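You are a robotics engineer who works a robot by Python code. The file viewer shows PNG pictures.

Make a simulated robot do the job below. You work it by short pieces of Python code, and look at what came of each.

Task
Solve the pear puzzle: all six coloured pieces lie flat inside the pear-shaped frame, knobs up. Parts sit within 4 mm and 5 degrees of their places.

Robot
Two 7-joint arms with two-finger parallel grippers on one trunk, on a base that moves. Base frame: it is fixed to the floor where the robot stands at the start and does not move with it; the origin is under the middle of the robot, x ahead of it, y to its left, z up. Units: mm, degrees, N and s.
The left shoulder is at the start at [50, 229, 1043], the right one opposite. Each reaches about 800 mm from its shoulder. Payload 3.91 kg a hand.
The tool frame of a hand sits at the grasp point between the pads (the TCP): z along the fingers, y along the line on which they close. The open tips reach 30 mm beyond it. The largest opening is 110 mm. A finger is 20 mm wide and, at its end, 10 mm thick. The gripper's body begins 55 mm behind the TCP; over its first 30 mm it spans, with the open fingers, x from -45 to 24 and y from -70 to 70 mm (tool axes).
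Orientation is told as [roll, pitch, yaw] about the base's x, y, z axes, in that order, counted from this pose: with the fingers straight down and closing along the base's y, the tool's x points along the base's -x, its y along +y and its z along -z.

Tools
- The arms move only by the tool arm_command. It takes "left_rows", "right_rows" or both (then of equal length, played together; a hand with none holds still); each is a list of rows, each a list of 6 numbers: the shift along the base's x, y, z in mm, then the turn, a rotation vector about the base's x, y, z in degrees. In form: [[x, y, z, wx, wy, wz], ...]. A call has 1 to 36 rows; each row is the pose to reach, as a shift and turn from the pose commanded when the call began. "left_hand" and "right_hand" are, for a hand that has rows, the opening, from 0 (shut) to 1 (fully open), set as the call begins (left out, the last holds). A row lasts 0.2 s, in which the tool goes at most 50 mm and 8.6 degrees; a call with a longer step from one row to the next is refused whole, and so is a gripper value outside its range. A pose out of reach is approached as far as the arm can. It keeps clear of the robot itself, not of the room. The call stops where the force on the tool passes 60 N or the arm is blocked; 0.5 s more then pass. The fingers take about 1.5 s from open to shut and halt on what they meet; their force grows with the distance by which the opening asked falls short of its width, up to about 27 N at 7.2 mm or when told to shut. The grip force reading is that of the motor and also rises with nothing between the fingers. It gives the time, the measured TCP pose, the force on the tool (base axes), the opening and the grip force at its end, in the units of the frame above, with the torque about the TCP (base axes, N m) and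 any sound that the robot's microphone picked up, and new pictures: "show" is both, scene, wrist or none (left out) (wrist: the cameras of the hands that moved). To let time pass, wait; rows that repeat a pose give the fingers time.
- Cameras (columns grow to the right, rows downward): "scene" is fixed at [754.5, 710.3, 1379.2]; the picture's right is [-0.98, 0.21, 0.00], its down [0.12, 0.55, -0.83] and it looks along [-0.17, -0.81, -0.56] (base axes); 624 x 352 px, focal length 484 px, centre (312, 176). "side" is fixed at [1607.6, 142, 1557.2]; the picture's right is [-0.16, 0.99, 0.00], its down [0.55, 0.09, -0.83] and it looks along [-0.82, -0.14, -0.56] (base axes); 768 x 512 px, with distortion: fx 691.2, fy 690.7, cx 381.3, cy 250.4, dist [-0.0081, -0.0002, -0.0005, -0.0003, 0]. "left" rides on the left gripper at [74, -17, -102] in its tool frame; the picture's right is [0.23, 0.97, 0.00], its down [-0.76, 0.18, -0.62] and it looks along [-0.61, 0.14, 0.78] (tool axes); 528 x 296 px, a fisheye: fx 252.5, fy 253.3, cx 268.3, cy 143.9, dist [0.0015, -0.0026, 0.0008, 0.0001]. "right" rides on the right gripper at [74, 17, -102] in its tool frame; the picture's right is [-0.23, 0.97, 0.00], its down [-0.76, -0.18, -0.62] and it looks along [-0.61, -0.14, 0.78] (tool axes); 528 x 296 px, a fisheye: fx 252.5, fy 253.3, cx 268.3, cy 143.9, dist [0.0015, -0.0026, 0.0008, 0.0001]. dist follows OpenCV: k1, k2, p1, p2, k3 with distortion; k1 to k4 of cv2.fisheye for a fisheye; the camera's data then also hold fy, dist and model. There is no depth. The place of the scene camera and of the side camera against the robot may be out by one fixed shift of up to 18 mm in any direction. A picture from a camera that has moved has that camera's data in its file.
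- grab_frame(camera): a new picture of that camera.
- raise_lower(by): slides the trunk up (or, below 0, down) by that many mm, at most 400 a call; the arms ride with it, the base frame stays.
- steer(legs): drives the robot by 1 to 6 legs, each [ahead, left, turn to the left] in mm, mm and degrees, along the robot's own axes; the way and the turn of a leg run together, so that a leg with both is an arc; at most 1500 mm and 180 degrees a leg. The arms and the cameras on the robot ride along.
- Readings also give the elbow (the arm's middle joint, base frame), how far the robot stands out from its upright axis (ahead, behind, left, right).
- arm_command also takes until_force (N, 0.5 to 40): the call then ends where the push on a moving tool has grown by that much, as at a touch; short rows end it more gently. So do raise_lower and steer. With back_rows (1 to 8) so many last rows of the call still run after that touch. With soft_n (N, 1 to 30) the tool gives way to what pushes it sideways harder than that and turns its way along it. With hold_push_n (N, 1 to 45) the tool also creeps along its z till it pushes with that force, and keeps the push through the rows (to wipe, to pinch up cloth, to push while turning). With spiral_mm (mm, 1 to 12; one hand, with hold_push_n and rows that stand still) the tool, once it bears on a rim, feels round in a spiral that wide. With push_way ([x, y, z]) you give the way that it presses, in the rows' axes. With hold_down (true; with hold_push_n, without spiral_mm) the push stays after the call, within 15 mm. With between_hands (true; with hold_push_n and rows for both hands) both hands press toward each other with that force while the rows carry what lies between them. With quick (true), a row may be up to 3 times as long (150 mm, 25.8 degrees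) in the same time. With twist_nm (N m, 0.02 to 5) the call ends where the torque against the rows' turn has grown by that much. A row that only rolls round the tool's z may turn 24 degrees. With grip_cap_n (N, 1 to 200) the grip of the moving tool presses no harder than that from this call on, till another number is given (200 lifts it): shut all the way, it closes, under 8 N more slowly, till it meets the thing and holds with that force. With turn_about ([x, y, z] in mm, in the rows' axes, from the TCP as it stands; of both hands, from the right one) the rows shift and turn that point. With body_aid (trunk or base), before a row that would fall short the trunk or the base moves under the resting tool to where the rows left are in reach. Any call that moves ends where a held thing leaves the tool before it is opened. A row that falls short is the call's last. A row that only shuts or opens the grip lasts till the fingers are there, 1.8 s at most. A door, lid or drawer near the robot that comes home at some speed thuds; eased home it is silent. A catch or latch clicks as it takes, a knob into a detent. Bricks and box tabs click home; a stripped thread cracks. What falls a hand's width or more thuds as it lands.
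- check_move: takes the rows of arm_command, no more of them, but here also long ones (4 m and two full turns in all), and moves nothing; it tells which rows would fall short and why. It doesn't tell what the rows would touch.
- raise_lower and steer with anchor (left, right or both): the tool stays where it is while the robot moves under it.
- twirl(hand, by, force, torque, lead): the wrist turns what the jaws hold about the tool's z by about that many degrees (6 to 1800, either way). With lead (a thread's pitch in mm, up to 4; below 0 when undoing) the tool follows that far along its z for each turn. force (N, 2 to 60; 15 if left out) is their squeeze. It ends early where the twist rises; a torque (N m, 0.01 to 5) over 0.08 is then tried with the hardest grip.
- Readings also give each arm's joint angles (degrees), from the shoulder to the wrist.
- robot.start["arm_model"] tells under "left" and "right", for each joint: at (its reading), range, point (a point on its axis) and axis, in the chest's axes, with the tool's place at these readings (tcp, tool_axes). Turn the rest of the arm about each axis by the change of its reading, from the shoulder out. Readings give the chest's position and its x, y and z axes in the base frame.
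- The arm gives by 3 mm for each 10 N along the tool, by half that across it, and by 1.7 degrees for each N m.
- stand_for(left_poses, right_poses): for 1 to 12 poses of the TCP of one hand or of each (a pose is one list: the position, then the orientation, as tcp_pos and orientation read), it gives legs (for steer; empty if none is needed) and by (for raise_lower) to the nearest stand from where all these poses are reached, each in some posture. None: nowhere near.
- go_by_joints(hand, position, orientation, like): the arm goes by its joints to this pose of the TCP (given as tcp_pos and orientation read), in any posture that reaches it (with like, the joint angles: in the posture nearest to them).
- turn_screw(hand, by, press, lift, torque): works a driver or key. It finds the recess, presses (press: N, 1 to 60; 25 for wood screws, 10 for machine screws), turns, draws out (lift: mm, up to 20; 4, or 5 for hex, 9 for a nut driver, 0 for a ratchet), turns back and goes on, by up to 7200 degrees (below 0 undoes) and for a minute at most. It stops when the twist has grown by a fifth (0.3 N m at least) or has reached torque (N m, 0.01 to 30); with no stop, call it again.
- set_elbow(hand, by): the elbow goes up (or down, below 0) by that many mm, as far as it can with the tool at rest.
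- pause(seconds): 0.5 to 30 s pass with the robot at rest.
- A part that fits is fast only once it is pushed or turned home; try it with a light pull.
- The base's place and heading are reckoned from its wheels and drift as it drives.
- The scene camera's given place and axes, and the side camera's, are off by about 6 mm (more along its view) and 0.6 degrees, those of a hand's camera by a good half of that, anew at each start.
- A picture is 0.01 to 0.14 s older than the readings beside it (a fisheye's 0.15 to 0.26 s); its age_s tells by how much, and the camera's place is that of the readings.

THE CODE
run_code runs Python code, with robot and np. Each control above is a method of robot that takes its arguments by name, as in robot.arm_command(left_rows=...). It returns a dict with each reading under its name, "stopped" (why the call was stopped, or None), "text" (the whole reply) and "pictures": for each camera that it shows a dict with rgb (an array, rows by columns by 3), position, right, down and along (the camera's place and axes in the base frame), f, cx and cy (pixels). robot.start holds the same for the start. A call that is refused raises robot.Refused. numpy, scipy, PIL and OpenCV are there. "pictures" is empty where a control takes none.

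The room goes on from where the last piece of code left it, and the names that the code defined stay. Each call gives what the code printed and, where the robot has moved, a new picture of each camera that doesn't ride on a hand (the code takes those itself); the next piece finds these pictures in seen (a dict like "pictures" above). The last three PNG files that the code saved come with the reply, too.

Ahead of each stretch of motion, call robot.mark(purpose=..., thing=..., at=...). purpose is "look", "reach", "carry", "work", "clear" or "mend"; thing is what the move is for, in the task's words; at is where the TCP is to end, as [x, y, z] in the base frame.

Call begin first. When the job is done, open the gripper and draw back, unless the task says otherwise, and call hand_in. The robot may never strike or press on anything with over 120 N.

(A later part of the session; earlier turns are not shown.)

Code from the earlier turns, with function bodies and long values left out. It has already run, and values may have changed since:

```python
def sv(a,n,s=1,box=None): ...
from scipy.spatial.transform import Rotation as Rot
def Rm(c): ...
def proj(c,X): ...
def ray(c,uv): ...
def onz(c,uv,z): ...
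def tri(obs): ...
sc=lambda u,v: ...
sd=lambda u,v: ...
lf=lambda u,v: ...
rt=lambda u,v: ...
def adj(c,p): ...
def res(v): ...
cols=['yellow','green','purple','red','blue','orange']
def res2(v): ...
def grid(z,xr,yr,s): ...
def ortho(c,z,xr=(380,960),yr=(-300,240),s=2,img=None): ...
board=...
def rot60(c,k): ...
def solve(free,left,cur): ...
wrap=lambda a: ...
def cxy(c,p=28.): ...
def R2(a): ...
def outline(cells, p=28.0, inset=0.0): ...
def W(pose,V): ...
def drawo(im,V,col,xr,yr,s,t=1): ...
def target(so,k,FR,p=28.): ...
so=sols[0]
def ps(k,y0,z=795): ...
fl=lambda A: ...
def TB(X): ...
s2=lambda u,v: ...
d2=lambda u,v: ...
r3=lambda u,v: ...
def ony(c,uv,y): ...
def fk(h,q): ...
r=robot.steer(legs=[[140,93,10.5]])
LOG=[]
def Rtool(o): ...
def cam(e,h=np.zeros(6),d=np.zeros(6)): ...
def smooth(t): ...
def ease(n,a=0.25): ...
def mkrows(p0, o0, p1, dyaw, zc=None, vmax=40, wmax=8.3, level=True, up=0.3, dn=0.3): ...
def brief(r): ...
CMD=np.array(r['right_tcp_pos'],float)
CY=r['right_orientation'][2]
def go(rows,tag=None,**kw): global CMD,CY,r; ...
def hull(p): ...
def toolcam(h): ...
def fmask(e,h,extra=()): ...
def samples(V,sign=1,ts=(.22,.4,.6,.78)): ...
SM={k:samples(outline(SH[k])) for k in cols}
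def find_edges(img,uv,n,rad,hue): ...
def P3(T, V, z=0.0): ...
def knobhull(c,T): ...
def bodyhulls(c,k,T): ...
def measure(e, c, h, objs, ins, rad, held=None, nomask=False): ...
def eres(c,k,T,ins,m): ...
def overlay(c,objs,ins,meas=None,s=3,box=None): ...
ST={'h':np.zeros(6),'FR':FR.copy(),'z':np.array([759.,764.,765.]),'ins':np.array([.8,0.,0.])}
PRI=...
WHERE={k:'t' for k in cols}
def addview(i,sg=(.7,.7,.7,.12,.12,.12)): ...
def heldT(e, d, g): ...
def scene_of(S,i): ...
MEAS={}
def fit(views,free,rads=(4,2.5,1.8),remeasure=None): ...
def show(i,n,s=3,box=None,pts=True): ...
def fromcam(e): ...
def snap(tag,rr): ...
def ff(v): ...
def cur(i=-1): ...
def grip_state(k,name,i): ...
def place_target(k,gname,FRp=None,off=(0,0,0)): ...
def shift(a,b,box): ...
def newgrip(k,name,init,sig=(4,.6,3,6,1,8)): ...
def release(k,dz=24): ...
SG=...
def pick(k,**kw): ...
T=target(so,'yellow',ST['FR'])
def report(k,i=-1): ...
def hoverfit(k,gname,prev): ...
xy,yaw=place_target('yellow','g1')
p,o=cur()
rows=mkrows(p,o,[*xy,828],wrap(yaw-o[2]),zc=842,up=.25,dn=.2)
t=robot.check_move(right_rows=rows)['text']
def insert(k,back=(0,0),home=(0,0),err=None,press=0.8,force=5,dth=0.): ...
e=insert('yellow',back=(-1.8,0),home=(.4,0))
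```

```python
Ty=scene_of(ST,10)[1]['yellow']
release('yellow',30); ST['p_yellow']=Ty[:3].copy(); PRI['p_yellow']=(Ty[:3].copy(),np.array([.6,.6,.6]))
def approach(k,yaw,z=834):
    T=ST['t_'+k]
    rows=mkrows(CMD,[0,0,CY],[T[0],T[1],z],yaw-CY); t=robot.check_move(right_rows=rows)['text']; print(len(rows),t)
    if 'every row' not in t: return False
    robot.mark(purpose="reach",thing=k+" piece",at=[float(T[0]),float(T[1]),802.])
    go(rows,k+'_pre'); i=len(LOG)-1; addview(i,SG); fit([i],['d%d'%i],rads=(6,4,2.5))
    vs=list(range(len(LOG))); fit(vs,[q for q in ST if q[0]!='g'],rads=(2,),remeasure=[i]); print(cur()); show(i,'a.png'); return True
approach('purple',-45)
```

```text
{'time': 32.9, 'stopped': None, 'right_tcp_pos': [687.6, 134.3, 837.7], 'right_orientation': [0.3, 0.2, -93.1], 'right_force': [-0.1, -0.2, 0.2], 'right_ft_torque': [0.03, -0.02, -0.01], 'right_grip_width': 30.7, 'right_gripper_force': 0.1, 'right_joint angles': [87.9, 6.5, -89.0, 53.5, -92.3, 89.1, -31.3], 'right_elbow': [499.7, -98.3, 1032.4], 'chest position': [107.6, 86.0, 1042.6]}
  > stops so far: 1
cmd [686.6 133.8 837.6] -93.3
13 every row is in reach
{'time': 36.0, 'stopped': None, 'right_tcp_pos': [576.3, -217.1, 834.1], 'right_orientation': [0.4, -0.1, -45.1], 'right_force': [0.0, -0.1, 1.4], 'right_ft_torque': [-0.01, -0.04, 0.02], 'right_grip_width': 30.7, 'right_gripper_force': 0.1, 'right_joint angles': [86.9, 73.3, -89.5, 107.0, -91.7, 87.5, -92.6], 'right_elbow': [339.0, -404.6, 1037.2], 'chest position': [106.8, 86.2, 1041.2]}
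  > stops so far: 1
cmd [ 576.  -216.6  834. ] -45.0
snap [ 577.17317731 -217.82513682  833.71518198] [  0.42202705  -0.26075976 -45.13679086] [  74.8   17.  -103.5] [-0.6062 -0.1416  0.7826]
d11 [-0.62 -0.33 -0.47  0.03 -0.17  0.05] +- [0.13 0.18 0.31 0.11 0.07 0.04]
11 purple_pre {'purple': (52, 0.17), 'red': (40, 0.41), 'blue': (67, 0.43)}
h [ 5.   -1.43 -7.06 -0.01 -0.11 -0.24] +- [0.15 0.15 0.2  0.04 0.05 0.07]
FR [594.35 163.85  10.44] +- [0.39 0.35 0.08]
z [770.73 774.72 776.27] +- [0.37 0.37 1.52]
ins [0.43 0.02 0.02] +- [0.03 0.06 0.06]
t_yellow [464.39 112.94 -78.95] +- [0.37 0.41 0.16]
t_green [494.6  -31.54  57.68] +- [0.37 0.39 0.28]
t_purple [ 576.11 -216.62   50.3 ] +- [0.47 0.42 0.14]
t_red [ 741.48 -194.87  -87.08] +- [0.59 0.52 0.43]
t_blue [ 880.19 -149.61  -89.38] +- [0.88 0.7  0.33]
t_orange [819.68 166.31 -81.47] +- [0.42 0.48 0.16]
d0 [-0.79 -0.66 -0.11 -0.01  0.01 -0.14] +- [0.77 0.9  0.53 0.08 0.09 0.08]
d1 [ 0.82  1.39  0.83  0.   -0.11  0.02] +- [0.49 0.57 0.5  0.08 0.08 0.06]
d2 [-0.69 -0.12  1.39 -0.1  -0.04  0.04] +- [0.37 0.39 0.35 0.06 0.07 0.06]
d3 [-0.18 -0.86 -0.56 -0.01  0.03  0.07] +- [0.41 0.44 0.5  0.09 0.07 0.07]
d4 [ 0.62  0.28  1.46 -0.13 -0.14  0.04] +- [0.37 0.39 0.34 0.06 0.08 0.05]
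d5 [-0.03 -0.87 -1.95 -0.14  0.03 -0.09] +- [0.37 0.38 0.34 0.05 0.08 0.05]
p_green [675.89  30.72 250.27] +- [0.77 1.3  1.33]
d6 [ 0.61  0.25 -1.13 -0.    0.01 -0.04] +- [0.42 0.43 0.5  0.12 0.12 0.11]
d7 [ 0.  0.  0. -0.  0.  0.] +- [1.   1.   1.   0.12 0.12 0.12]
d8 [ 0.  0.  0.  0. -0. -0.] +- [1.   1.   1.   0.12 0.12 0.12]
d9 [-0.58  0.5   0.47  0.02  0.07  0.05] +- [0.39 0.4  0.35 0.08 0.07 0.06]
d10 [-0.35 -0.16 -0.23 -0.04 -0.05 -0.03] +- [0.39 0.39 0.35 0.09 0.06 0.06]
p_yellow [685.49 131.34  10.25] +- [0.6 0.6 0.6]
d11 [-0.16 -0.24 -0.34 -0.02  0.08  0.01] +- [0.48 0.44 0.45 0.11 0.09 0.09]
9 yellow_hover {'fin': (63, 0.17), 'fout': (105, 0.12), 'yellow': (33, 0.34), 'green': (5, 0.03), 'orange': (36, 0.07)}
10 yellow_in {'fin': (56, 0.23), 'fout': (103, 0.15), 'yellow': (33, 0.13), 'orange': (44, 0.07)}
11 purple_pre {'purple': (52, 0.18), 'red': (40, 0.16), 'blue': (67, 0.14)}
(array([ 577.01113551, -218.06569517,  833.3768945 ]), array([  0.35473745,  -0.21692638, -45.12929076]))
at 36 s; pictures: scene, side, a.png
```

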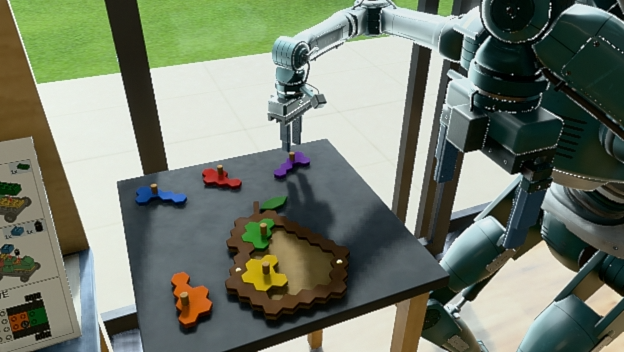

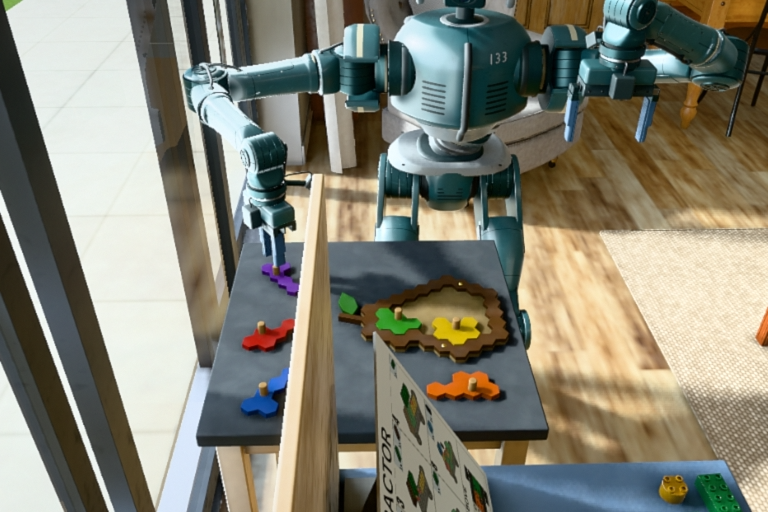

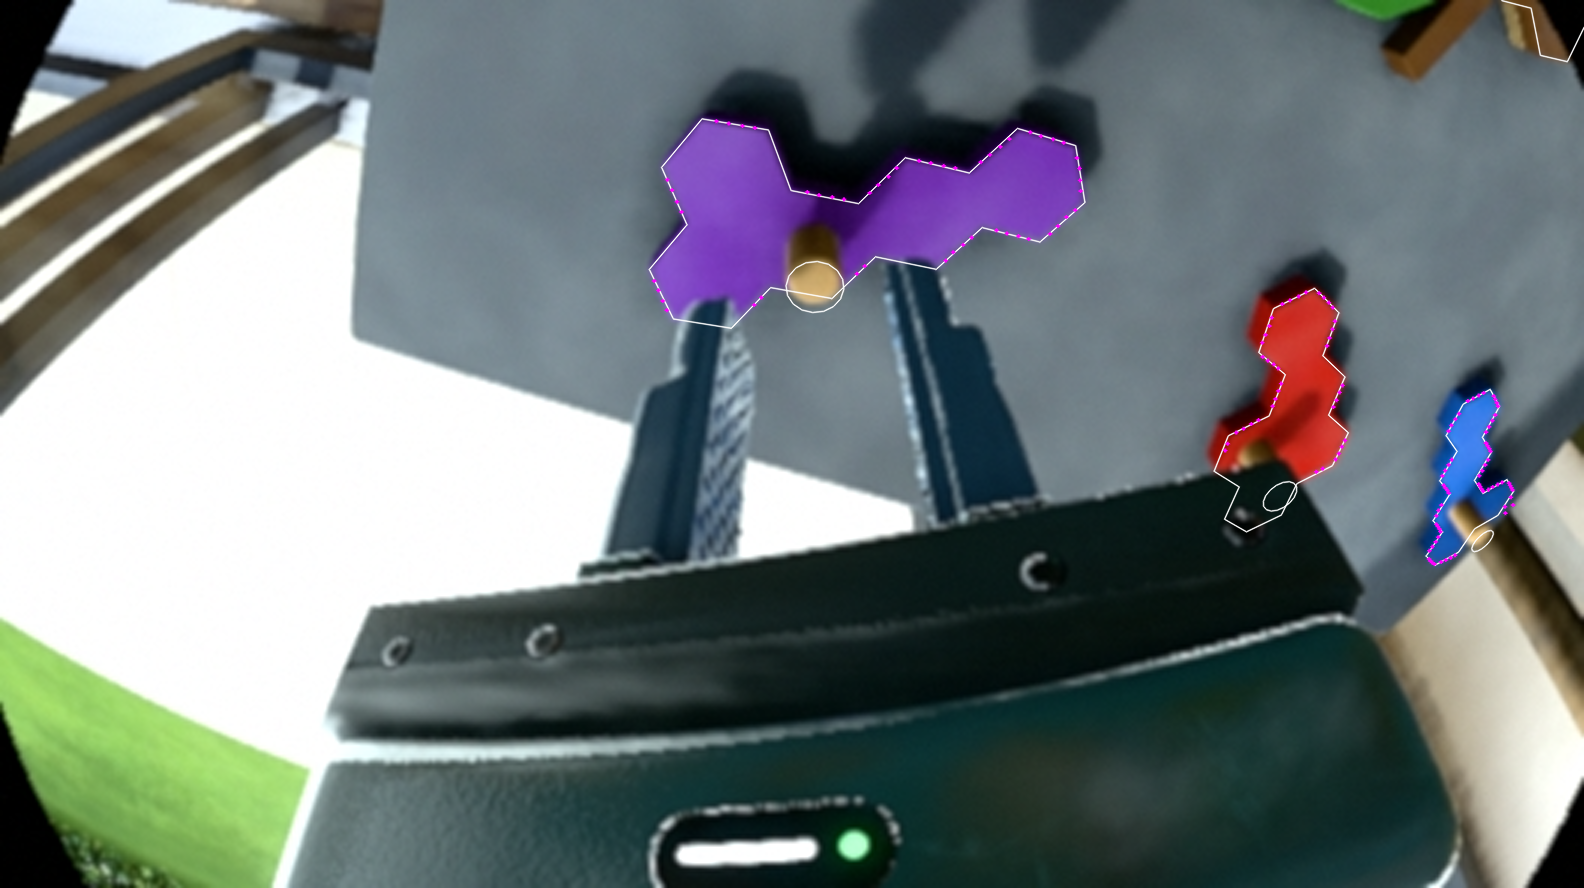

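```python
def pick(k,**kw):
    p,o=cur(); go(mkrows(p,o,[*ST['t_'+k][:2],ST['z'][0]+31.5],0,vmax=16))
    e=go([[0]*6],k+'_grip',right_hand=0.0,**kw); i=len(LOG)-1
    newgrip(k,'g0',[0,0,wrap(ST['t_'+k][2]-e['ori'][2]),31.5,0,0],(2,.6,3,.6,.3,.3)); addview(i,SG)
    fit([i],['d%d'%i,'g0_'+k],rads=(5,3,2))
    return 10.5<r['right_grip_width']<13 and abs(r['right_force'][2])<6
def carry(k,zc=852,zh=827,dyaw=None):
    xy,yaw=place_target(k,'g0'); p,o=cur()
    rows=mkrows(p,o,[*xy,zh],wrap(yaw-o[2]),zc=zc,up=.22,dn=.2); t=robot.check_move(right_rows=rows)['text']; print(len(rows),t)
    if 'every row' not in t: return False
    robot.mark(purpose="carry",thing=k+" piece",at=[float(xy[0]),float(xy[1]),808.])
    go(rows,k+'_hover'); hoverfit(k,'g1','g0'); i=len(LOG)-1; show(i,'a.png'); show(i-1,'b.png'); return True
if pick('purple'): carry('purple')
```

```text
{'time': 37.3, 'stopped': None, 'right_tcp_pos': [577.8, -216.6, 803.4], 'right_orientation': [0.1, 0.2, -45.2], 'right_force': [-0.1, -0.7, -0.1], 'right_ft_torque': [0.02, -0.01, 0.02], 'right_grip_width': 30.7, 'right_gripper_force': 0.0, 'right_joint angles': [83.3, 72.5, -91.0, 106.1, -93.7, 83.5, -92.5], 'right_elbow': [342.1, -402.9, 1027.6], 'chest position': [106.8, 86.2, 1041.2]}
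  > stops so far: 1
cmd [ 575.1 -215.2  802.8] -45.0
{'time': 38.1, 'stopped': None, 'right_tcp_pos': [577.9, -216.4, 803.4], 'right_orientation': [-0.4, 0.0, -45.2], 'right_force': [-0.6, -0.1, 0.8], 'right_ft_torque': [-0.02, -0.01, 0.0], 'right_grip_width': 11.5, 'right_gripper_force': 27.0, 'right_joint angles': [83.4, 72.3, -91.1, 106.1, -94.0, 83.9, -92.2], 'right_elbow': [344.0, -403.3, 1027.7], 'chest position': [106.8, 86.2, 1041.2]}
  > left_mean force: [0.12, 0.1, 0.42]
  > right_mean force: [0.14, -0.04, 0.09]
  > stops so far: 1
cmd [ 575.1 -215.2  802.8] -45.0
snap [ 576.01239531 -216.72508985  802.11814989] [ -0.39125623  -0.00246362 -45.12839501] [  74.8   17.  -103.5] [-0.6061 -0.1417  0.7826]
d12 [ 0.02 -0.31 -0.05 -0.03  0.04 -0.14] +- [0.55 0.28 0.57 0.11 0.08 0.07]
g0_purple [ 0.19 -0.12 95.22 31.37  0.08  0.07] +- [0.16 0.11 0.17 0.25 0.24 0.28]
12 purple_grip {'purple': (56, 0.24), 'red': (34, 0.15), 'blue': (67, 0.21)}
14 every row is in reach
{'time': 41.5, 'stopped': None, 'right_tcp_pos': [601.4, 116.1, 828.4], 'right_orientation': [0.2, 0.4, -84.3], 'right_force': [-0.1, -0.4, -0.3], 'right_ft_torque': [0.01, -0.03, 0.01], 'right_grip_width': 11.5, 'right_gripper_force': 27.0, 'right_joint angles': [86.8, 18.7, -90.0, 84.1, -93.0, 88.2, -21.7], 'right_elbow': [499.2, -166.2, 1027.4], 'chest position': [106.5, 85.6, 1043.1]}
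  > stops so far: 1
cmd [602.4 117.9 827.8] -84.5
snap [600.93152051 115.87697409 827.62600031] [  0.2330202    0.30897675 -84.31572076] [  74.8   17.  -103.5] [-0.6061 -0.1417  0.7827]
d13 [ 1.33 -0.21 -0.31 -0.01 -0.14  0.02] +- [0.11 0.14 0.14 0.07 0.06 0.04]
g1_purple [ 0.21  0.09 94.93 31.38 -0.32  0.72] +- [0.2  0.13 0.23 0.3  0.33 0.52]
13 purple_hover {'fin': (41, 0.58), 'fout': (77, 0.19), 'yellow': (52, 0.28), 'green': (20, 0.22), 'purple': (50, 0.39), 'blue': (8, 0.15), 'orange': (44, 0.18)}
piece [602.51 116.06  10.64 795.94   1.     0.05] error [-0.62 -0.09  0.2 ] tcp [array([602.26, 115.67, 827.32]), array([  0.37,   0.28, -84.29])]
at 41 s; pictures: scene, side, a.png, b.png
```

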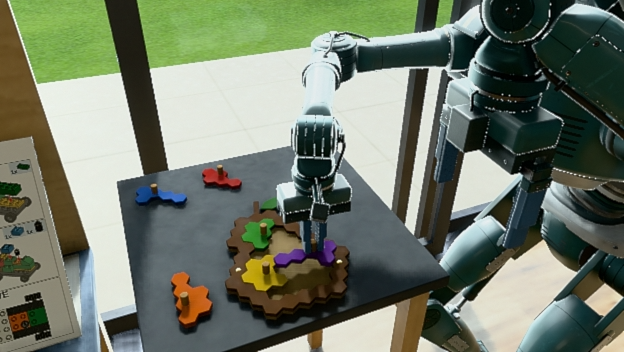

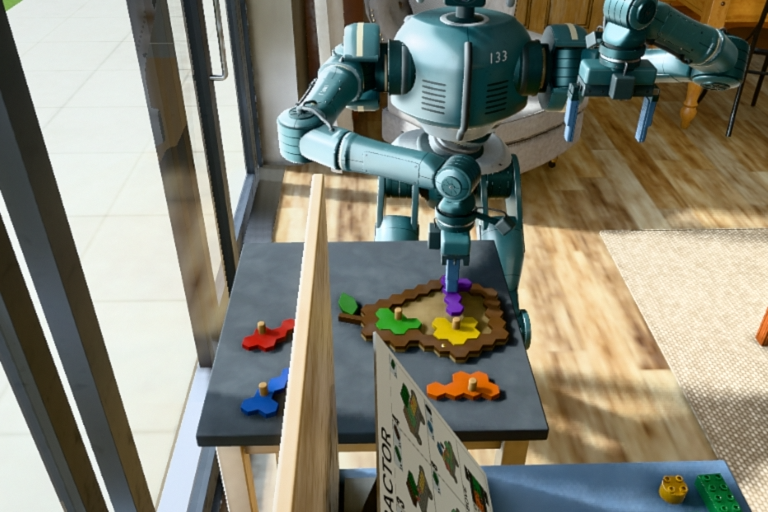

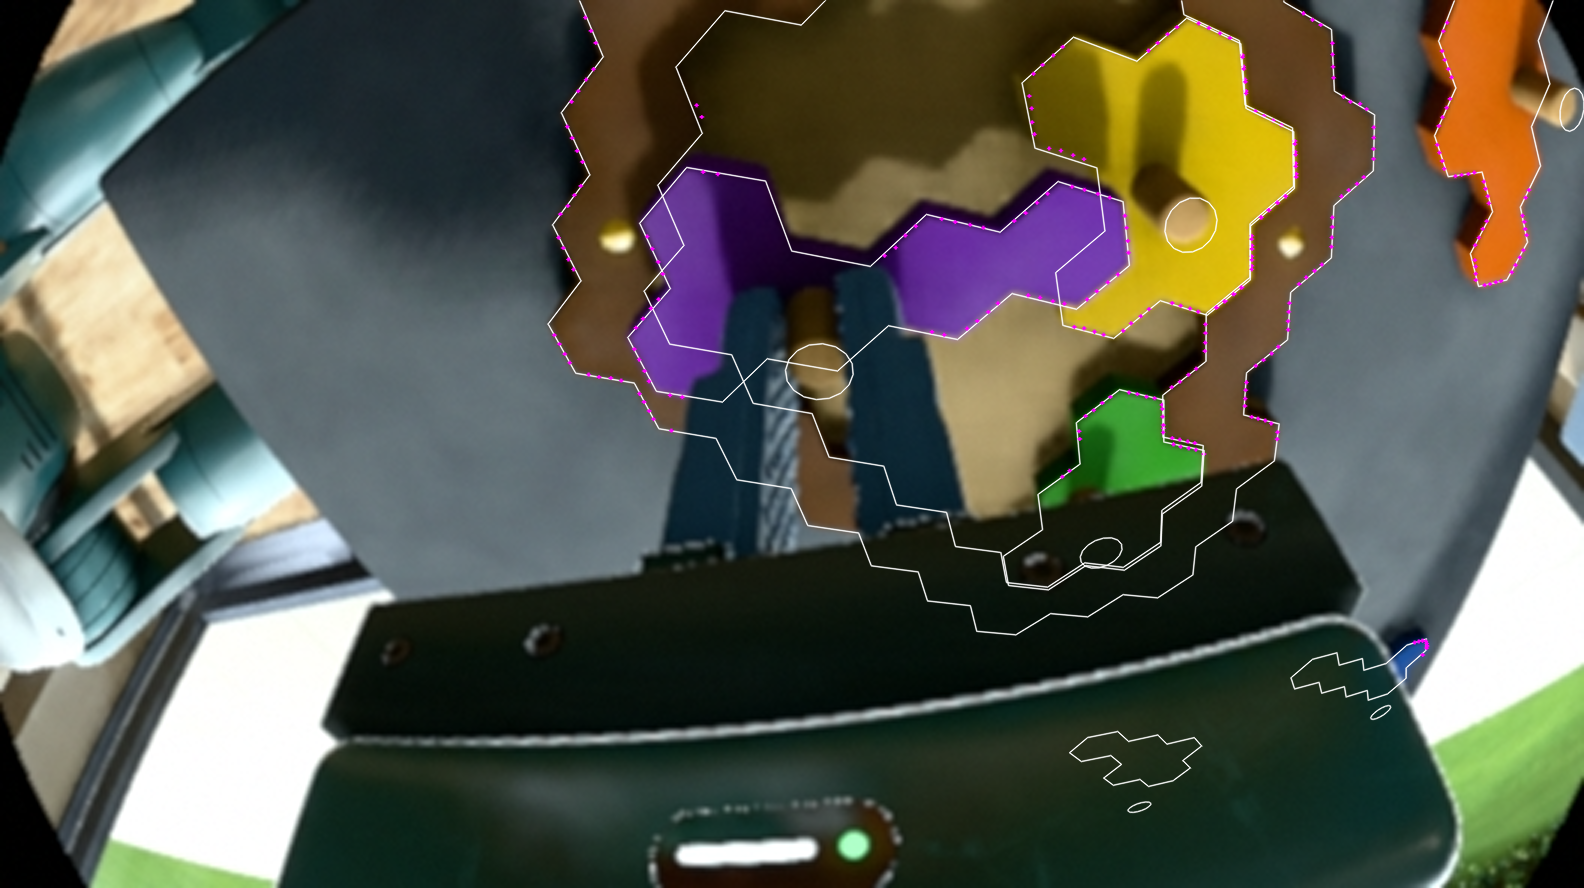

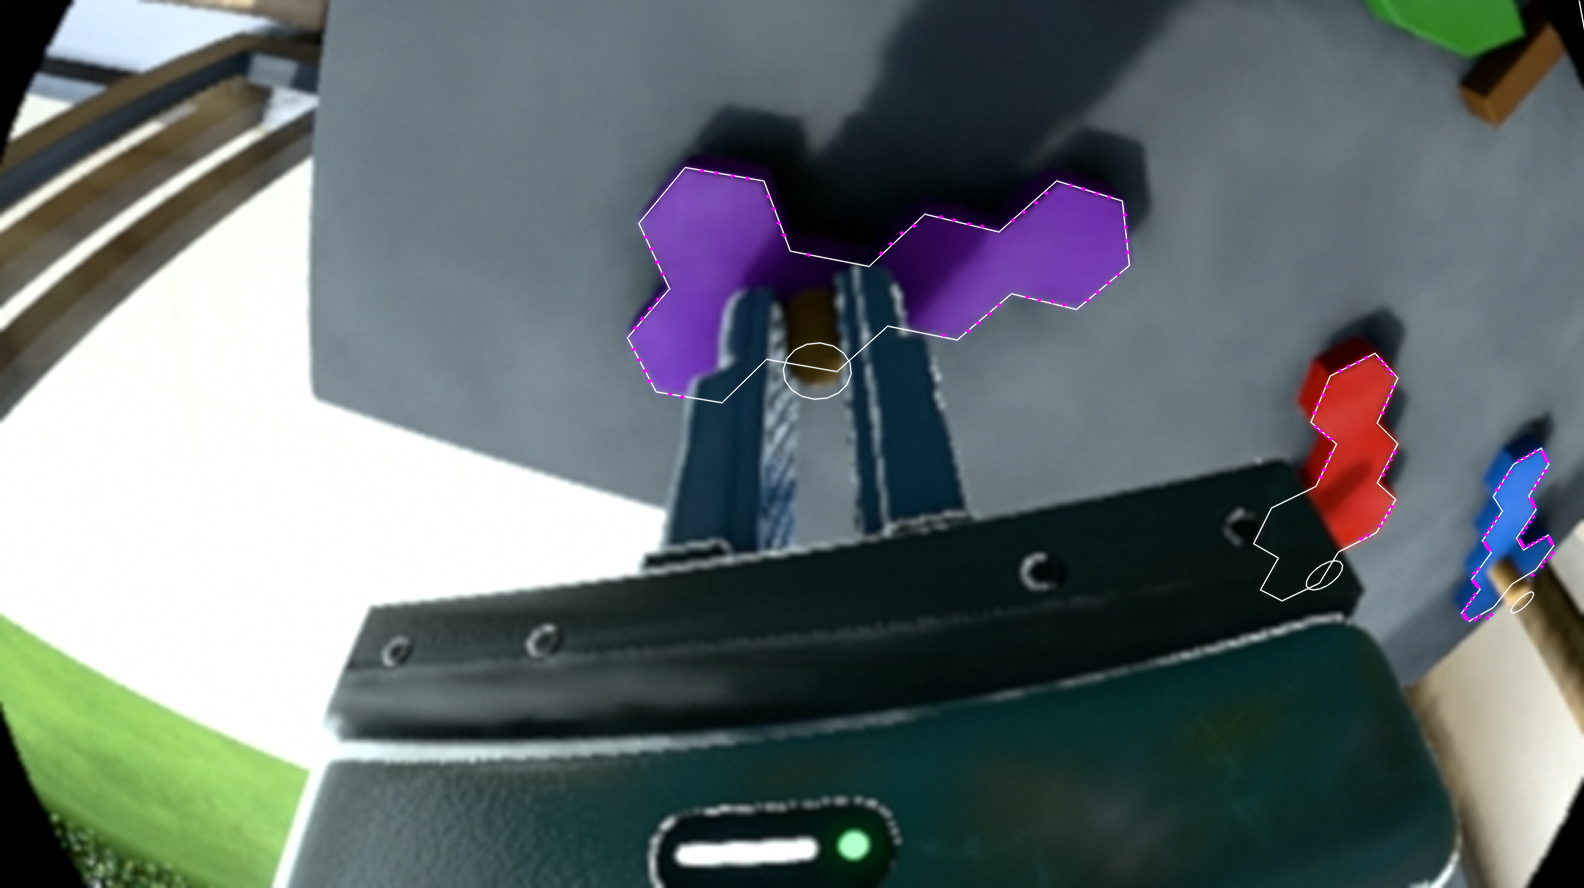

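```python
_measure=measure
pf,nf=SM['fin']; bc=np.array([cxy(c) for c in board]); FINCELL=[board[int(np.argmin(np.linalg.norm(bc-(p+8*n),axis=1)))] for p,n in zip(pf,nf)]
def measure(e,c,h,objs,ins,rad,held=None):
    out=_measure(e,c,h,objs,ins,rad,held); occ=set()
    for k,w in e['where'].items():
        if w[0]=='p': occ|=so[k][2]
    if 'fin' in out:
        m=out['fin']; g=np.array([FINCELL[j] not in occ for j in m[0]])
        if g.sum()>2: out['fin']=tuple(x[g] for x in m)
        else: del out['fin']
    return out
LOG[13]['where']['purple']='g0'
fit([9,10,12,13],['d12','d13','g0_purple','p_yellow','p_green'],rads=(2.5,2),remeasure=[13]); report('purple')
def placed():
    for k in cols:
        if WHERE[k][0]=='p':
            d=ST[WHERE[k]+'_'+k]-target(so,k,ST['FR']); print(k,'off (frame axes)',(R2(-ST['FR'][2])@d[:2]).round(2),round(wrap(d[2]),2))
placed()
e=insert('purple',back=(.3,0),home=(0,0),force=4)
hoverfit('purple','g2','g0'); show(14,'a.png',5,(160,0,460,180),False); sv(e['c']['rgb'],'b.png',5,(160,0,460,180))
```

```text
d12 [ 0.02 -0.31 -0.05 -0.03  0.04 -0.14] +- [0.55 0.28 0.57 0.11 0.08 0.07]
d13 [ 1.64 -0.07 -0.03 -0.   -0.04 -0.04] +- [0.13 0.16 0.15 0.07 0.06 0.04]
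g0_purple [ 0.17 -0.06 95.15 31.37 -0.05  0.22] +- [0.13 0.09 0.14 0.2  0.23 0.27]
p_yellow [686.12 131.61  10.13] +- [0.13 0.14 0.22]
p_green [675.76  30.63 249.94] +- [0.28 0.23 0.56]
10 yellow_in {'fin': (56, 0.23), 'fout': (103, 0.15), 'yellow': (33, 0.13), 'orange': (44, 0.07)}
12 purple_grip {'purple': (56, 0.24), 'red': (34, 0.15), 'blue': (67, 0.21)}
13 purple_hover {'fin': (10, 0.08), 'fout': (77, 0.16), 'yellow': (52, 0.13), 'green': (20, 0.09), 'purple': (51, 0.44), 'blue': (8, 0.11), 'orange': (44, 0.14)}
piece [602.62 116.15  10.8  796.23   0.54  -0.17] error [-0.51  0.    0.36] tcp [array([602.57, 115.81, 827.6 ]), array([  0.27,   0.3 , -84.35])]
yellow off (frame axes) [0.41 0.17] -0.31
green off (frame axes) [-0.07 -0.27] -0.5
{'time': 43.7, 'stopped': None, 'right_tcp_pos': [603.6, 116.2, 808.4], 'right_orientation': [0.1, -0.1, -84.8], 'right_force': [1.0, -0.1, 3.1], 'right_ft_torque': [0.0, 0.08, -0.02], 'right_grip_width': 11.5, 'right_gripper_force': 27.1, 'right_joint angles': [85.1, 17.9, -91.2, 82.5, -94.4, 86.7, -21.9], 'right_elbow': [497.1, -162.8, 1017.1], 'chest position': [106.4, 85.6, 1043.2]}
  > stops so far: 1
cmd [603.  118.1 807.2] -84.9
snap [604.20255491 116.07927847 807.91318377] [  0.09633728  -0.11121981 -84.81042378] [  74.8   17.  -103.5] [-0.6061 -0.1416  0.7826]
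d14 [-1.01  0.25 -0.32 -0.03 -0.07  0.02] +- [0.08 0.11 0.11 0.06 0.05 0.04]
g2_purple [ 0.38  0.57 95.08 30.87  0.13  0.39] +- [0.18 0.11 0.19 0.29 0.3  0.47]
14 purple_in {'fin': (22, 0.09), 'fout': (72, 0.16), 'yellow': (51, 0.15), 'green': (9, 0.12), 'purple': (55, 0.26), 'blue': (9, 0.07), 'orange': (30, 0.11)}
piece [603.82 116.69  10.28 776.72   0.27  -0.27] error [ 0.69  0.54 -0.15] tcp [array([603.19, 116.32, 807.59]), array([  0.16,  -0.15, -84.79])]
at 44 s; pictures: scene, side, a.png, b.png
```

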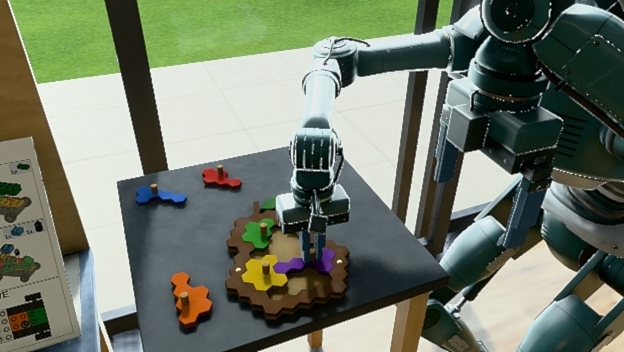

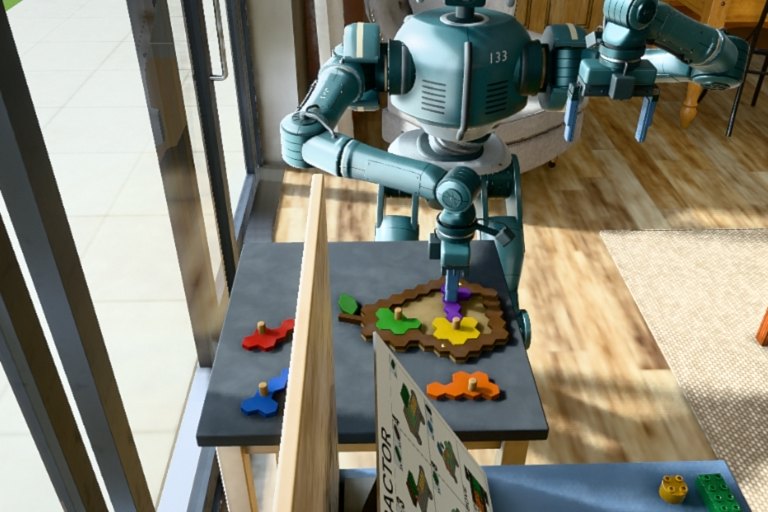

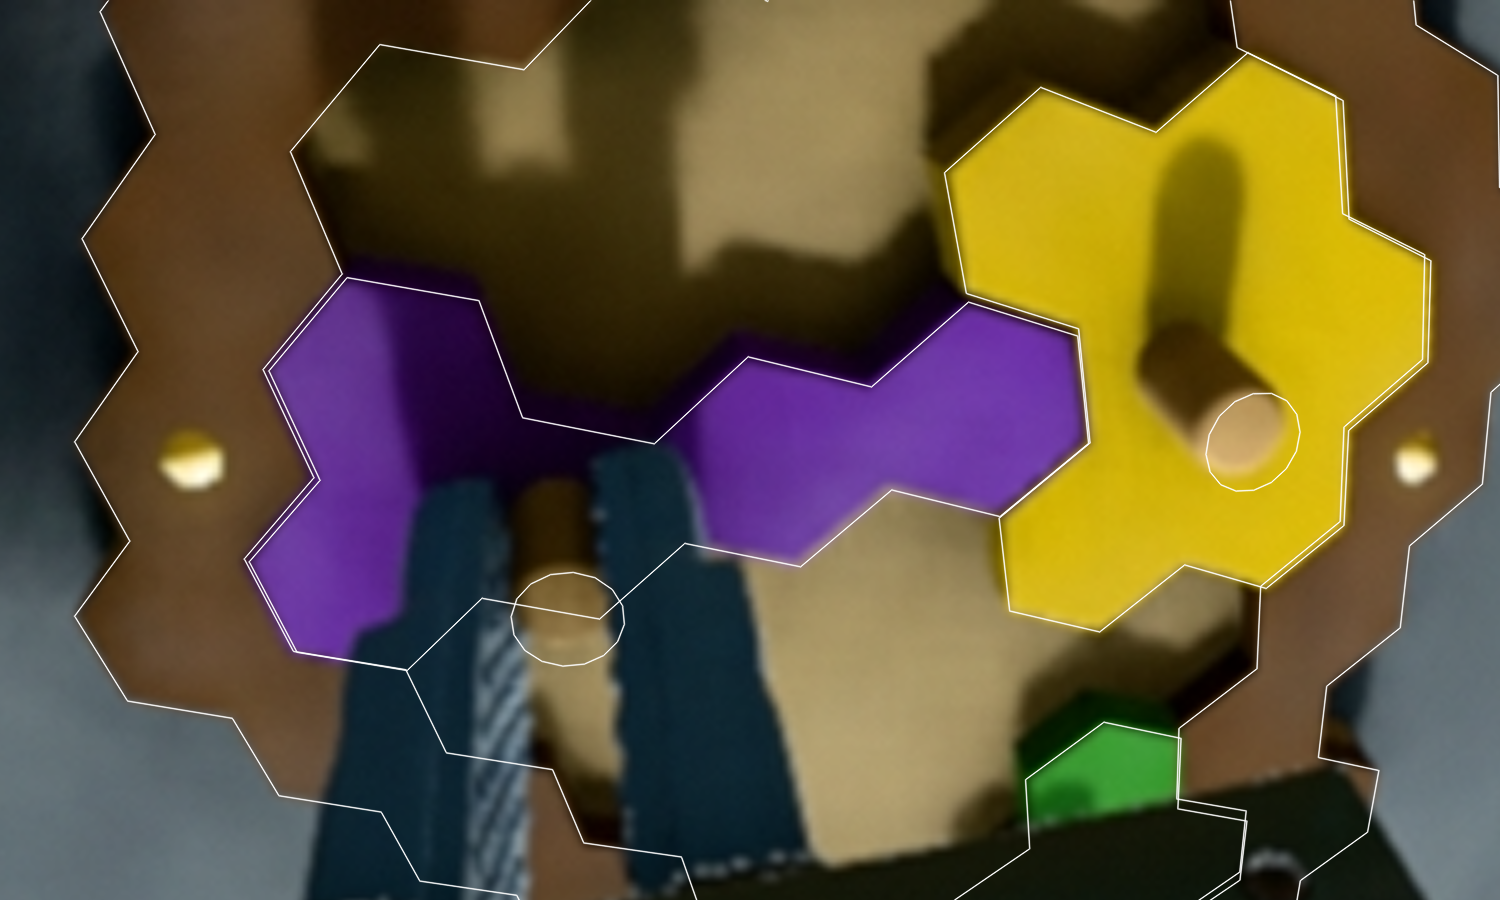

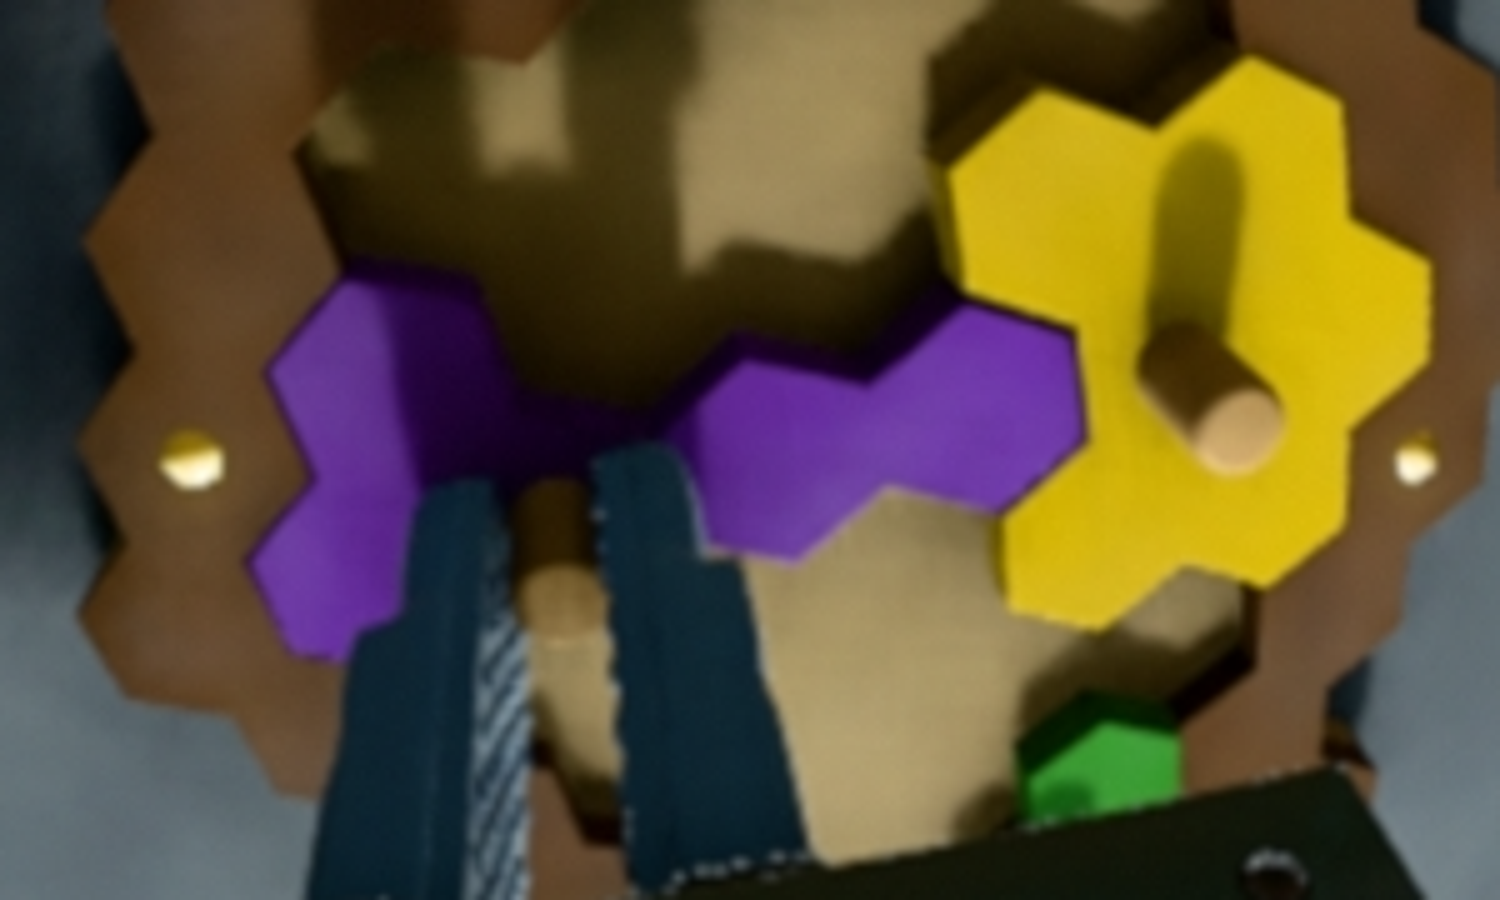

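```python
release('purple',32)
def ps(k,y0):
    T=target(so,k,ST['FR']); t=ST['t_'+k]
    return [[*t[:2],802,0,0,wrap(y0)],[*t[:2],850,0,0,wrap(y0)],[*T[:2],808,0,0,wrap(y0+wrap(T[2]-t[2]))]]
for kw in [dict(right_poses=fl(ps('orange',-158)+ps('blue',-100))),dict(right_poses=fl(ps('orange',-158))),dict(right_poses=fl(ps('blue',-100))),dict(right_poses=fl(ps('orange',-158)+ps('blue',-100)+ps('red',-90))),dict(left_poses=fl(ps('orange',0)))]:
    print(robot.stand_for(**kw)['text'].replace('\n',' '))
b=np.array([107.5,86.])
for hd in (8.6,30,40,45,50,55,60):
    for sh in ((0,0),(9,-50),(18,-100)):
        S=b+sh+R2(hd)@[50,-229]
        print(hd,sh,'shoulder',TB(np.r_[S,0])[:2],{k:round(float(np.linalg.norm(ST['t_'+k][:2]-S))) for k in ('orange','blue','red')},'tg',round(float(np.linalg.norm(target(so,'blue',ST['FR'])[:2]-S))),'Rknee',TB(np.r_[b+sh+R2(hd)@[237,-130],0])[:2])
print(r['text'])
```

```text
{'time': 45.6, 'stopped': None, 'right_tcp_pos': [603.8, 116.9, 839.5], 'right_orientation': [0.1, -0.1, -84.8], 'right_force': [0.4, -0.4, 0.0], 'right_ft_torque': [-0.02, -0.01, 0.02], 'right_grip_width': 31.0, 'right_gripper_force': 0.1, 'right_joint angles': [87.9, 18.1, -89.4, 83.2, -92.1, 89.7, -21.6], 'right_elbow': [500.6, -162.9, 1031.2], 'chest position': [106.5, 85.6, 1043.1]}
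  > stops so far: 1
cmd [603.  118.1 839.2] -84.9
legs: [[525.0, 300.0, 0.0]] by: 200.0
legs: [[225.0, 375.0, 0.0]] by: 0.0
legs: [[525.0, 300.0, 0.0]] by: 100.0
legs: [[525.0, 300.0, 0.0]] by: 200.0
legs: [[0.0, -150.0, 0.0], [0.0, 0.0, -60.0]] by: 0.0
8.6 (0, 0) shoulder [-241.  -25.] {'orange': 696, 'blue': 689, 'red': 554} tg 474 Rknee [-51.  67.]
8.6 (9, -50) shoulder [-241.  -76.] {'orange': 711, 'blue': 681, 'red': 541} tg 488 Rknee [-51.  16.]
8.6 (18, -100) shoulder [-241. -127.] {'orange': 729, 'blue': 676, 'red': 534} tg 506 Rknee [-51. -34.]
30 (0, 0) shoulder [-160.    6.] {'orange': 610, 'blue': 618, 'red': 488} tg 389 Rknee [-16. 162.]
30 (9, -50) shoulder [-160.  -45.] {'orange': 624, 'blue': 606, 'red': 471} tg 401 Rknee [-17. 111.]
30 (18, -100) shoulder [-160.  -96.] {'orange': 642, 'blue': 598, 'red': 458} tg 419 Rknee [-17.  60.]
40 (0, 0) shoulder [-127.   30.] {'orange': 572, 'blue': 594, 'red': 469} tg 353 Rknee [-13. 209.]
40 (9, -50) shoulder [-127.  -20.] {'orange': 586, 'blue': 580, 'red': 448} tg 363 Rknee [-13. 158.]
40 (18, -100) shoulder [-127.  -71.] {'orange': 603, 'blue': 569, 'red': 432} tg 379 Rknee [-13. 107.]
45 (0, 0) shoulder [-112.   45.] {'orange': 555, 'blue': 586, 'red': 463} tg 337 Rknee [-14. 232.]
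45 (9, -50) shoulder [-113.   -6.] {'orange': 567, 'blue': 569, 'red': 440} tg 345 Rknee [-14. 181.]
45 (18, -100) shoulder [-113.  -57.] {'orange': 584, 'blue': 557, 'red': 422} tg 360 Rknee [-15. 131.]
50 (0, 0) shoulder [-99.  60.] {'orange': 539, 'blue': 579, 'red': 460} tg 323 Rknee [-18. 255.]
50 (9, -50) shoulder [-99.   9.] {'orange': 550, 'blue': 561, 'red': 435} tg 329 Rknee [-18. 205.]
50 (18, -100) shoulder [-99. -41.] {'orange': 566, 'blue': 548, 'red': 415} tg 342 Rknee [-18. 154.]
55 (0, 0) shoulder [-87.  77.] {'orange': 524, 'blue': 575, 'red': 459} tg 311 Rknee [-23. 278.]
55 (9, -50) shoulder [-87.  26.] {'orange': 535, 'blue': 556, 'red': 432} tg 314 Rknee [-23. 228.]
55 (18, -100) shoulder [-88. -25.] {'orange': 549, 'blue': 540, 'red': 410} tg 326 Rknee [-24. 177.]
60 (0, 0) shoulder [-77.  94.] {'orange': 512, 'blue': 573, 'red': 461} tg 301 Rknee [-30. 301.]
60 (9, -50) shoulder [-77.  44.] {'orange': 520, 'blue': 552, 'red': 432} tg 302 Rknee [-31. 250.]
60 (18, -100) shoulder [-77.  -7.] {'orange': 534, 'blue': 535, 'red': 408} tg 311 Rknee [-31. 199.]
time: 45.6
left_tcp_pos: [477.7, 352.0, 1074.5]
left_orientation: [0.1, 0.0, 8.6]
left_force: [0.0, 0.8, 0.0]
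left_ft_torque: [0.0, -0.02, 0.02]
left_grip_width: 109.8
left_gripper_force: 0.1
left_joint angles: [111.1, 45.5, -75.5, 100.9, -68.0, 115.2, -117.7]
left_elbow: [303.9, 560.6, 1130.8]
right_tcp_pos: [603.8, 116.9, 839.5]
right_orientation: [0.1, -0.1, -84.8]
right_force: [0.4, -0.4, 0.0]
right_ft_torque: [-0.02, -0.01, 0.02]
right_grip_width: 31.0
right_gripper_force: 0.1
right_joint angles: [87.9, 18.1, -89.4, 83.2, -92.1, 89.7, -21.6]
right_elbow: [500.6, -162.9, 1031.2]
right joints allow a turn about the tool's z of: [190.0, -150.0]
trunk travel left (down, up): [-263.0, 240.0]
robot x, y, heading: [108.9, 86.2, 8.6]
stands out: [553.0, 295.0, 505.0, 365.0]
chest position: [106.5, 85.6, 1043.1]
chest axes: [[0.989, 0.148, 0.0], [-0.148, 0.989, 0.0], [0.0, 0.0, 1.0]]
stops so far: 1
at 46 s; pictures: scene, side
```

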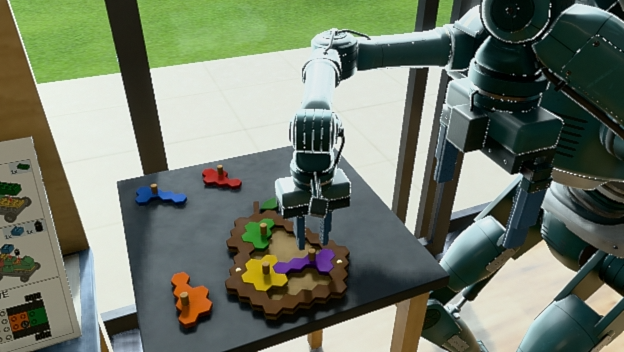

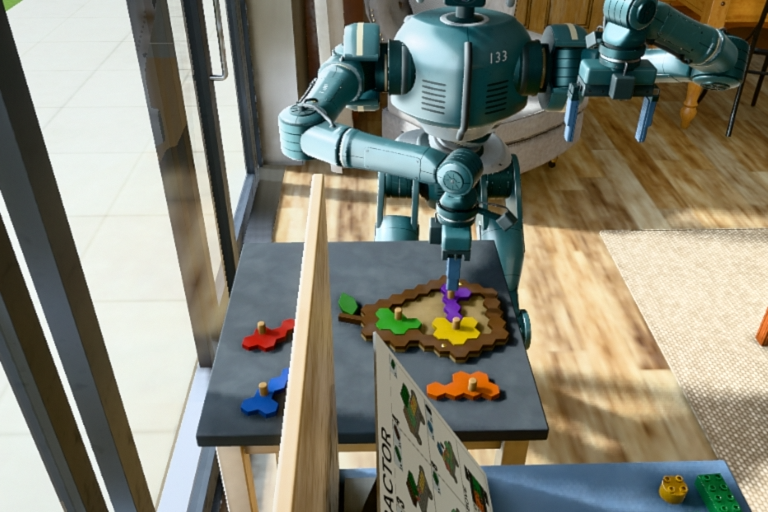

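```python
ST['p_purple'][:2]+=[.4,.3]
def approach(k,yaw,z=834,sg=None,rads=(6,4,2.5)):
    T=ST['t_'+k]
    rows=mkrows(CMD,[0,0,CY],[T[0],T[1],z],yaw-CY); t=robot.check_move(right_rows=rows)['text']; print(len(rows),t)
    if 'every row' not in t: return False
    robot.mark(purpose="reach",thing=k+" piece",at=[float(T[0]),float(T[1]),802.])
    go(rows,k+'_pre'); i=len(LOG)-1; addview(i,sg or SG); fit([i],['d%d'%i],rads=rads)
    vs=[j for j in range(len(LOG)) if k in MEAS[j]]; fit(vs,['t_'+k]+['d%d'%j for j in vs],rads=(2.5,2),remeasure=[i]); print(cur()); show(i,'c.png')
    c,o,ins,_=scene_of(ST,i); m=MEAS[i][k]
    return r['stopped'] is None and len(m[0])>25 and np.median(abs(eres(c,k,o[k],ins[k],m)))<.45
if approach('red',-90) and pick('red'): carry('red',zc=855)
```

```text
12 every row is in reach
{'time': 48.4, 'stopped': None, 'right_tcp_pos': [741.7, -197.9, 834.9], 'right_orientation': [-0.1, -0.3, -89.7], 'right_force': [-0.2, 0.0, 0.1], 'right_ft_torque': [-0.01, 0.0, 0.01], 'right_grip_width': 31.0, 'right_gripper_force': 0.1, 'right_joint angles': [87.7, 43.2, -89.3, 57.1, -91.1, 88.6, -67.8], 'right_elbow': [460.3, -292.1, 1036.9], 'chest position': [106.5, 85.6, 1042.8]}
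  > stops so far: 1
cmd [ 741.5 -194.9  834. ] -90.0
snap [ 741.80093873 -197.74182765  834.74014633] [ -0.05836309  -0.32539287 -89.82438633] [  74.8   17.  -103.5] [-0.6061 -0.1417  0.7827]
d15 [-1.29  0.13  0.08 -0.01  0.08 -0.02] +- [0.18 0.19 0.28 0.12 0.1  0.06]
15 red_pre {'red': (38, 0.19), 'blue': (24, 0.12)}
t_red [ 741.69 -194.75  -86.58] +- [0.2  0.15 0.21]
d1 [ 0.82  1.4   0.83  0.   -0.11  0.02] +- [0.35 0.44 0.36 0.07 0.07 0.04]
d4 [ 0.61  0.26  1.48 -0.14 -0.16  0.04] +- [0.09 0.11 0.08 0.03 0.07 0.02]
d11 [-0.17 -0.26 -0.38 -0.03  0.06  0.01] +- [0.13 0.18 0.32 0.11 0.06 0.04]
d12 [-0.09 -0.42 -0.01 -0.04  0.03 -0.12] +- [0.58 0.33 0.57 0.11 0.08 0.07]
d15 [-1.3   0.16  0.19 -0.01  0.1  -0.02] +- [0.25 0.22 0.31 0.12 0.1  0.07]
11 purple_pre {'purple': (52, 0.19), 'red': (40, 0.17), 'blue': (67, 0.15)}
12 purple_grip {'purple': (56, 0.24), 'red': (34, 0.13), 'blue': (67, 0.2)}
15 red_pre {'red': (39, 0.2), 'blue': (24, 0.11)}
(array([ 740.49973299, -197.58097925,  834.93354681]), array([ -0.16132423,  -0.33685739, -89.83991947]))
{'time': 50.1, 'stopped': None, 'right_tcp_pos': [742.3, -192.1, 800.1], 'right_orientation': [0.0, 0.3, -90.2], 'right_force': [0.2, 0.1, -0.1], 'right_ft_torque': [0.0, 0.0, -0.03], 'right_grip_width': 31.0, 'right_gripper_force': 0.0, 'right_joint angles': [84.2, 42.0, -89.5, 55.6, -91.5, 84.7, -67.6], 'right_elbow': [459.0, -286.9, 1019.3], 'chest position': [106.5, 85.6, 1042.8]}
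  > stops so far: 1
cmd [ 742.7 -192.   801.3] -90.0
{'time': 50.8, 'stopped': None, 'right_tcp_pos': [742.3, -192.2, 800.0], 'right_orientation': [0.0, 0.3, -90.2], 'right_force': [-0.3, 0.1, -1.0], 'right_ft_torque': [0.02, -0.02, -0.02], 'right_grip_width': 11.6, 'right_gripper_force': 27.2, 'right_joint angles': [84.2, 42.0, -89.5, 55.6, -91.5, 84.7, -67.6], 'right_elbow': [459.0, -286.9, 1019.3], 'chest position': [106.5, 85.6, 1042.8]}
  > left_mean force: [-0.11, 0.18, -0.17]
  > right_mean force: [-0.18, -0.32, -0.14]
  > stops so far: 1
cmd [ 742.7 -192.   801.3] -90.0
snap [ 742.67072641 -194.12219988  800.43919227] [  0.09252132   0.17632669 -90.20904393] [  74.8   17.  -103.5] [-0.6061 -0.1417  0.7827]
d16 [ 0.64 -0.55  0.01  0.    0.02  0.01] +- [0.5  0.31 0.64 0.12 0.11 0.11]
g0_red [-0.79 -0.11  5.22 30.85  0.11  0.16] +- [0.13 0.12 0.18 0.26 0.27 0.26]
16 red_grip {'red': (51, 0.24), 'blue': (26, 0.12)}
23 every row is in reach
{'time': 55.8, 'stopped': None, 'right_tcp_pos': [649.2, 102.4, 828.6], 'right_orientation': [0.1, 0.0, 125.4], 'right_force': [0.2, -0.1, 0.3], 'right_ft_torque': [-0.01, 0.02, 0.0], 'right_grip_width': 11.6, 'right_gripper_force': 26.3, 'right_joint angles': [87.9, 17.0, -91.2, 72.6, -91.3, 87.8, 118.5], 'right_elbow': [500.4, -159.8, 1026.9], 'chest position': [106.5, 85.6, 1042.7]}
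  > stops so far: 1
cmd [648.6 101.8 827.8] -234.6
snap [647.80665518 101.71125263 828.80769872] [  0.08668635  -0.02838757 125.54681304] [  74.8   17.  -103.5] [-0.6061 -0.1416  0.7826]
d17 [-0.38 -0.16  1.44 -0.09  0.08  0.09] +- [0.1  0.12 0.09 0.07 0.05 0.04]
g1_red [-0.05 -0.15  5.01 30.38  0.05  0.16] +- [0.16 0.18 0.23 0.35 0.35 0.5 ]
17 red_hover {'fin': (32, 0.27), 'fout': (88, 0.15), 'yellow': (40, 0.25), 'green': (15, 0.2), 'purple': (27, 0.5), 'red': (44, 0.14), 'orange': (69, 0.14)}
piece [647.42 101.62 130.64 799.87  -0.28   0.12] error [-1.41  1.71  0.2 ] tcp [array([647.42, 101.55, 830.25]), array([  0.21,  -0.  , 125.63])]
at 56 s; pictures: scene, side, c.png, a.png, b.png
```

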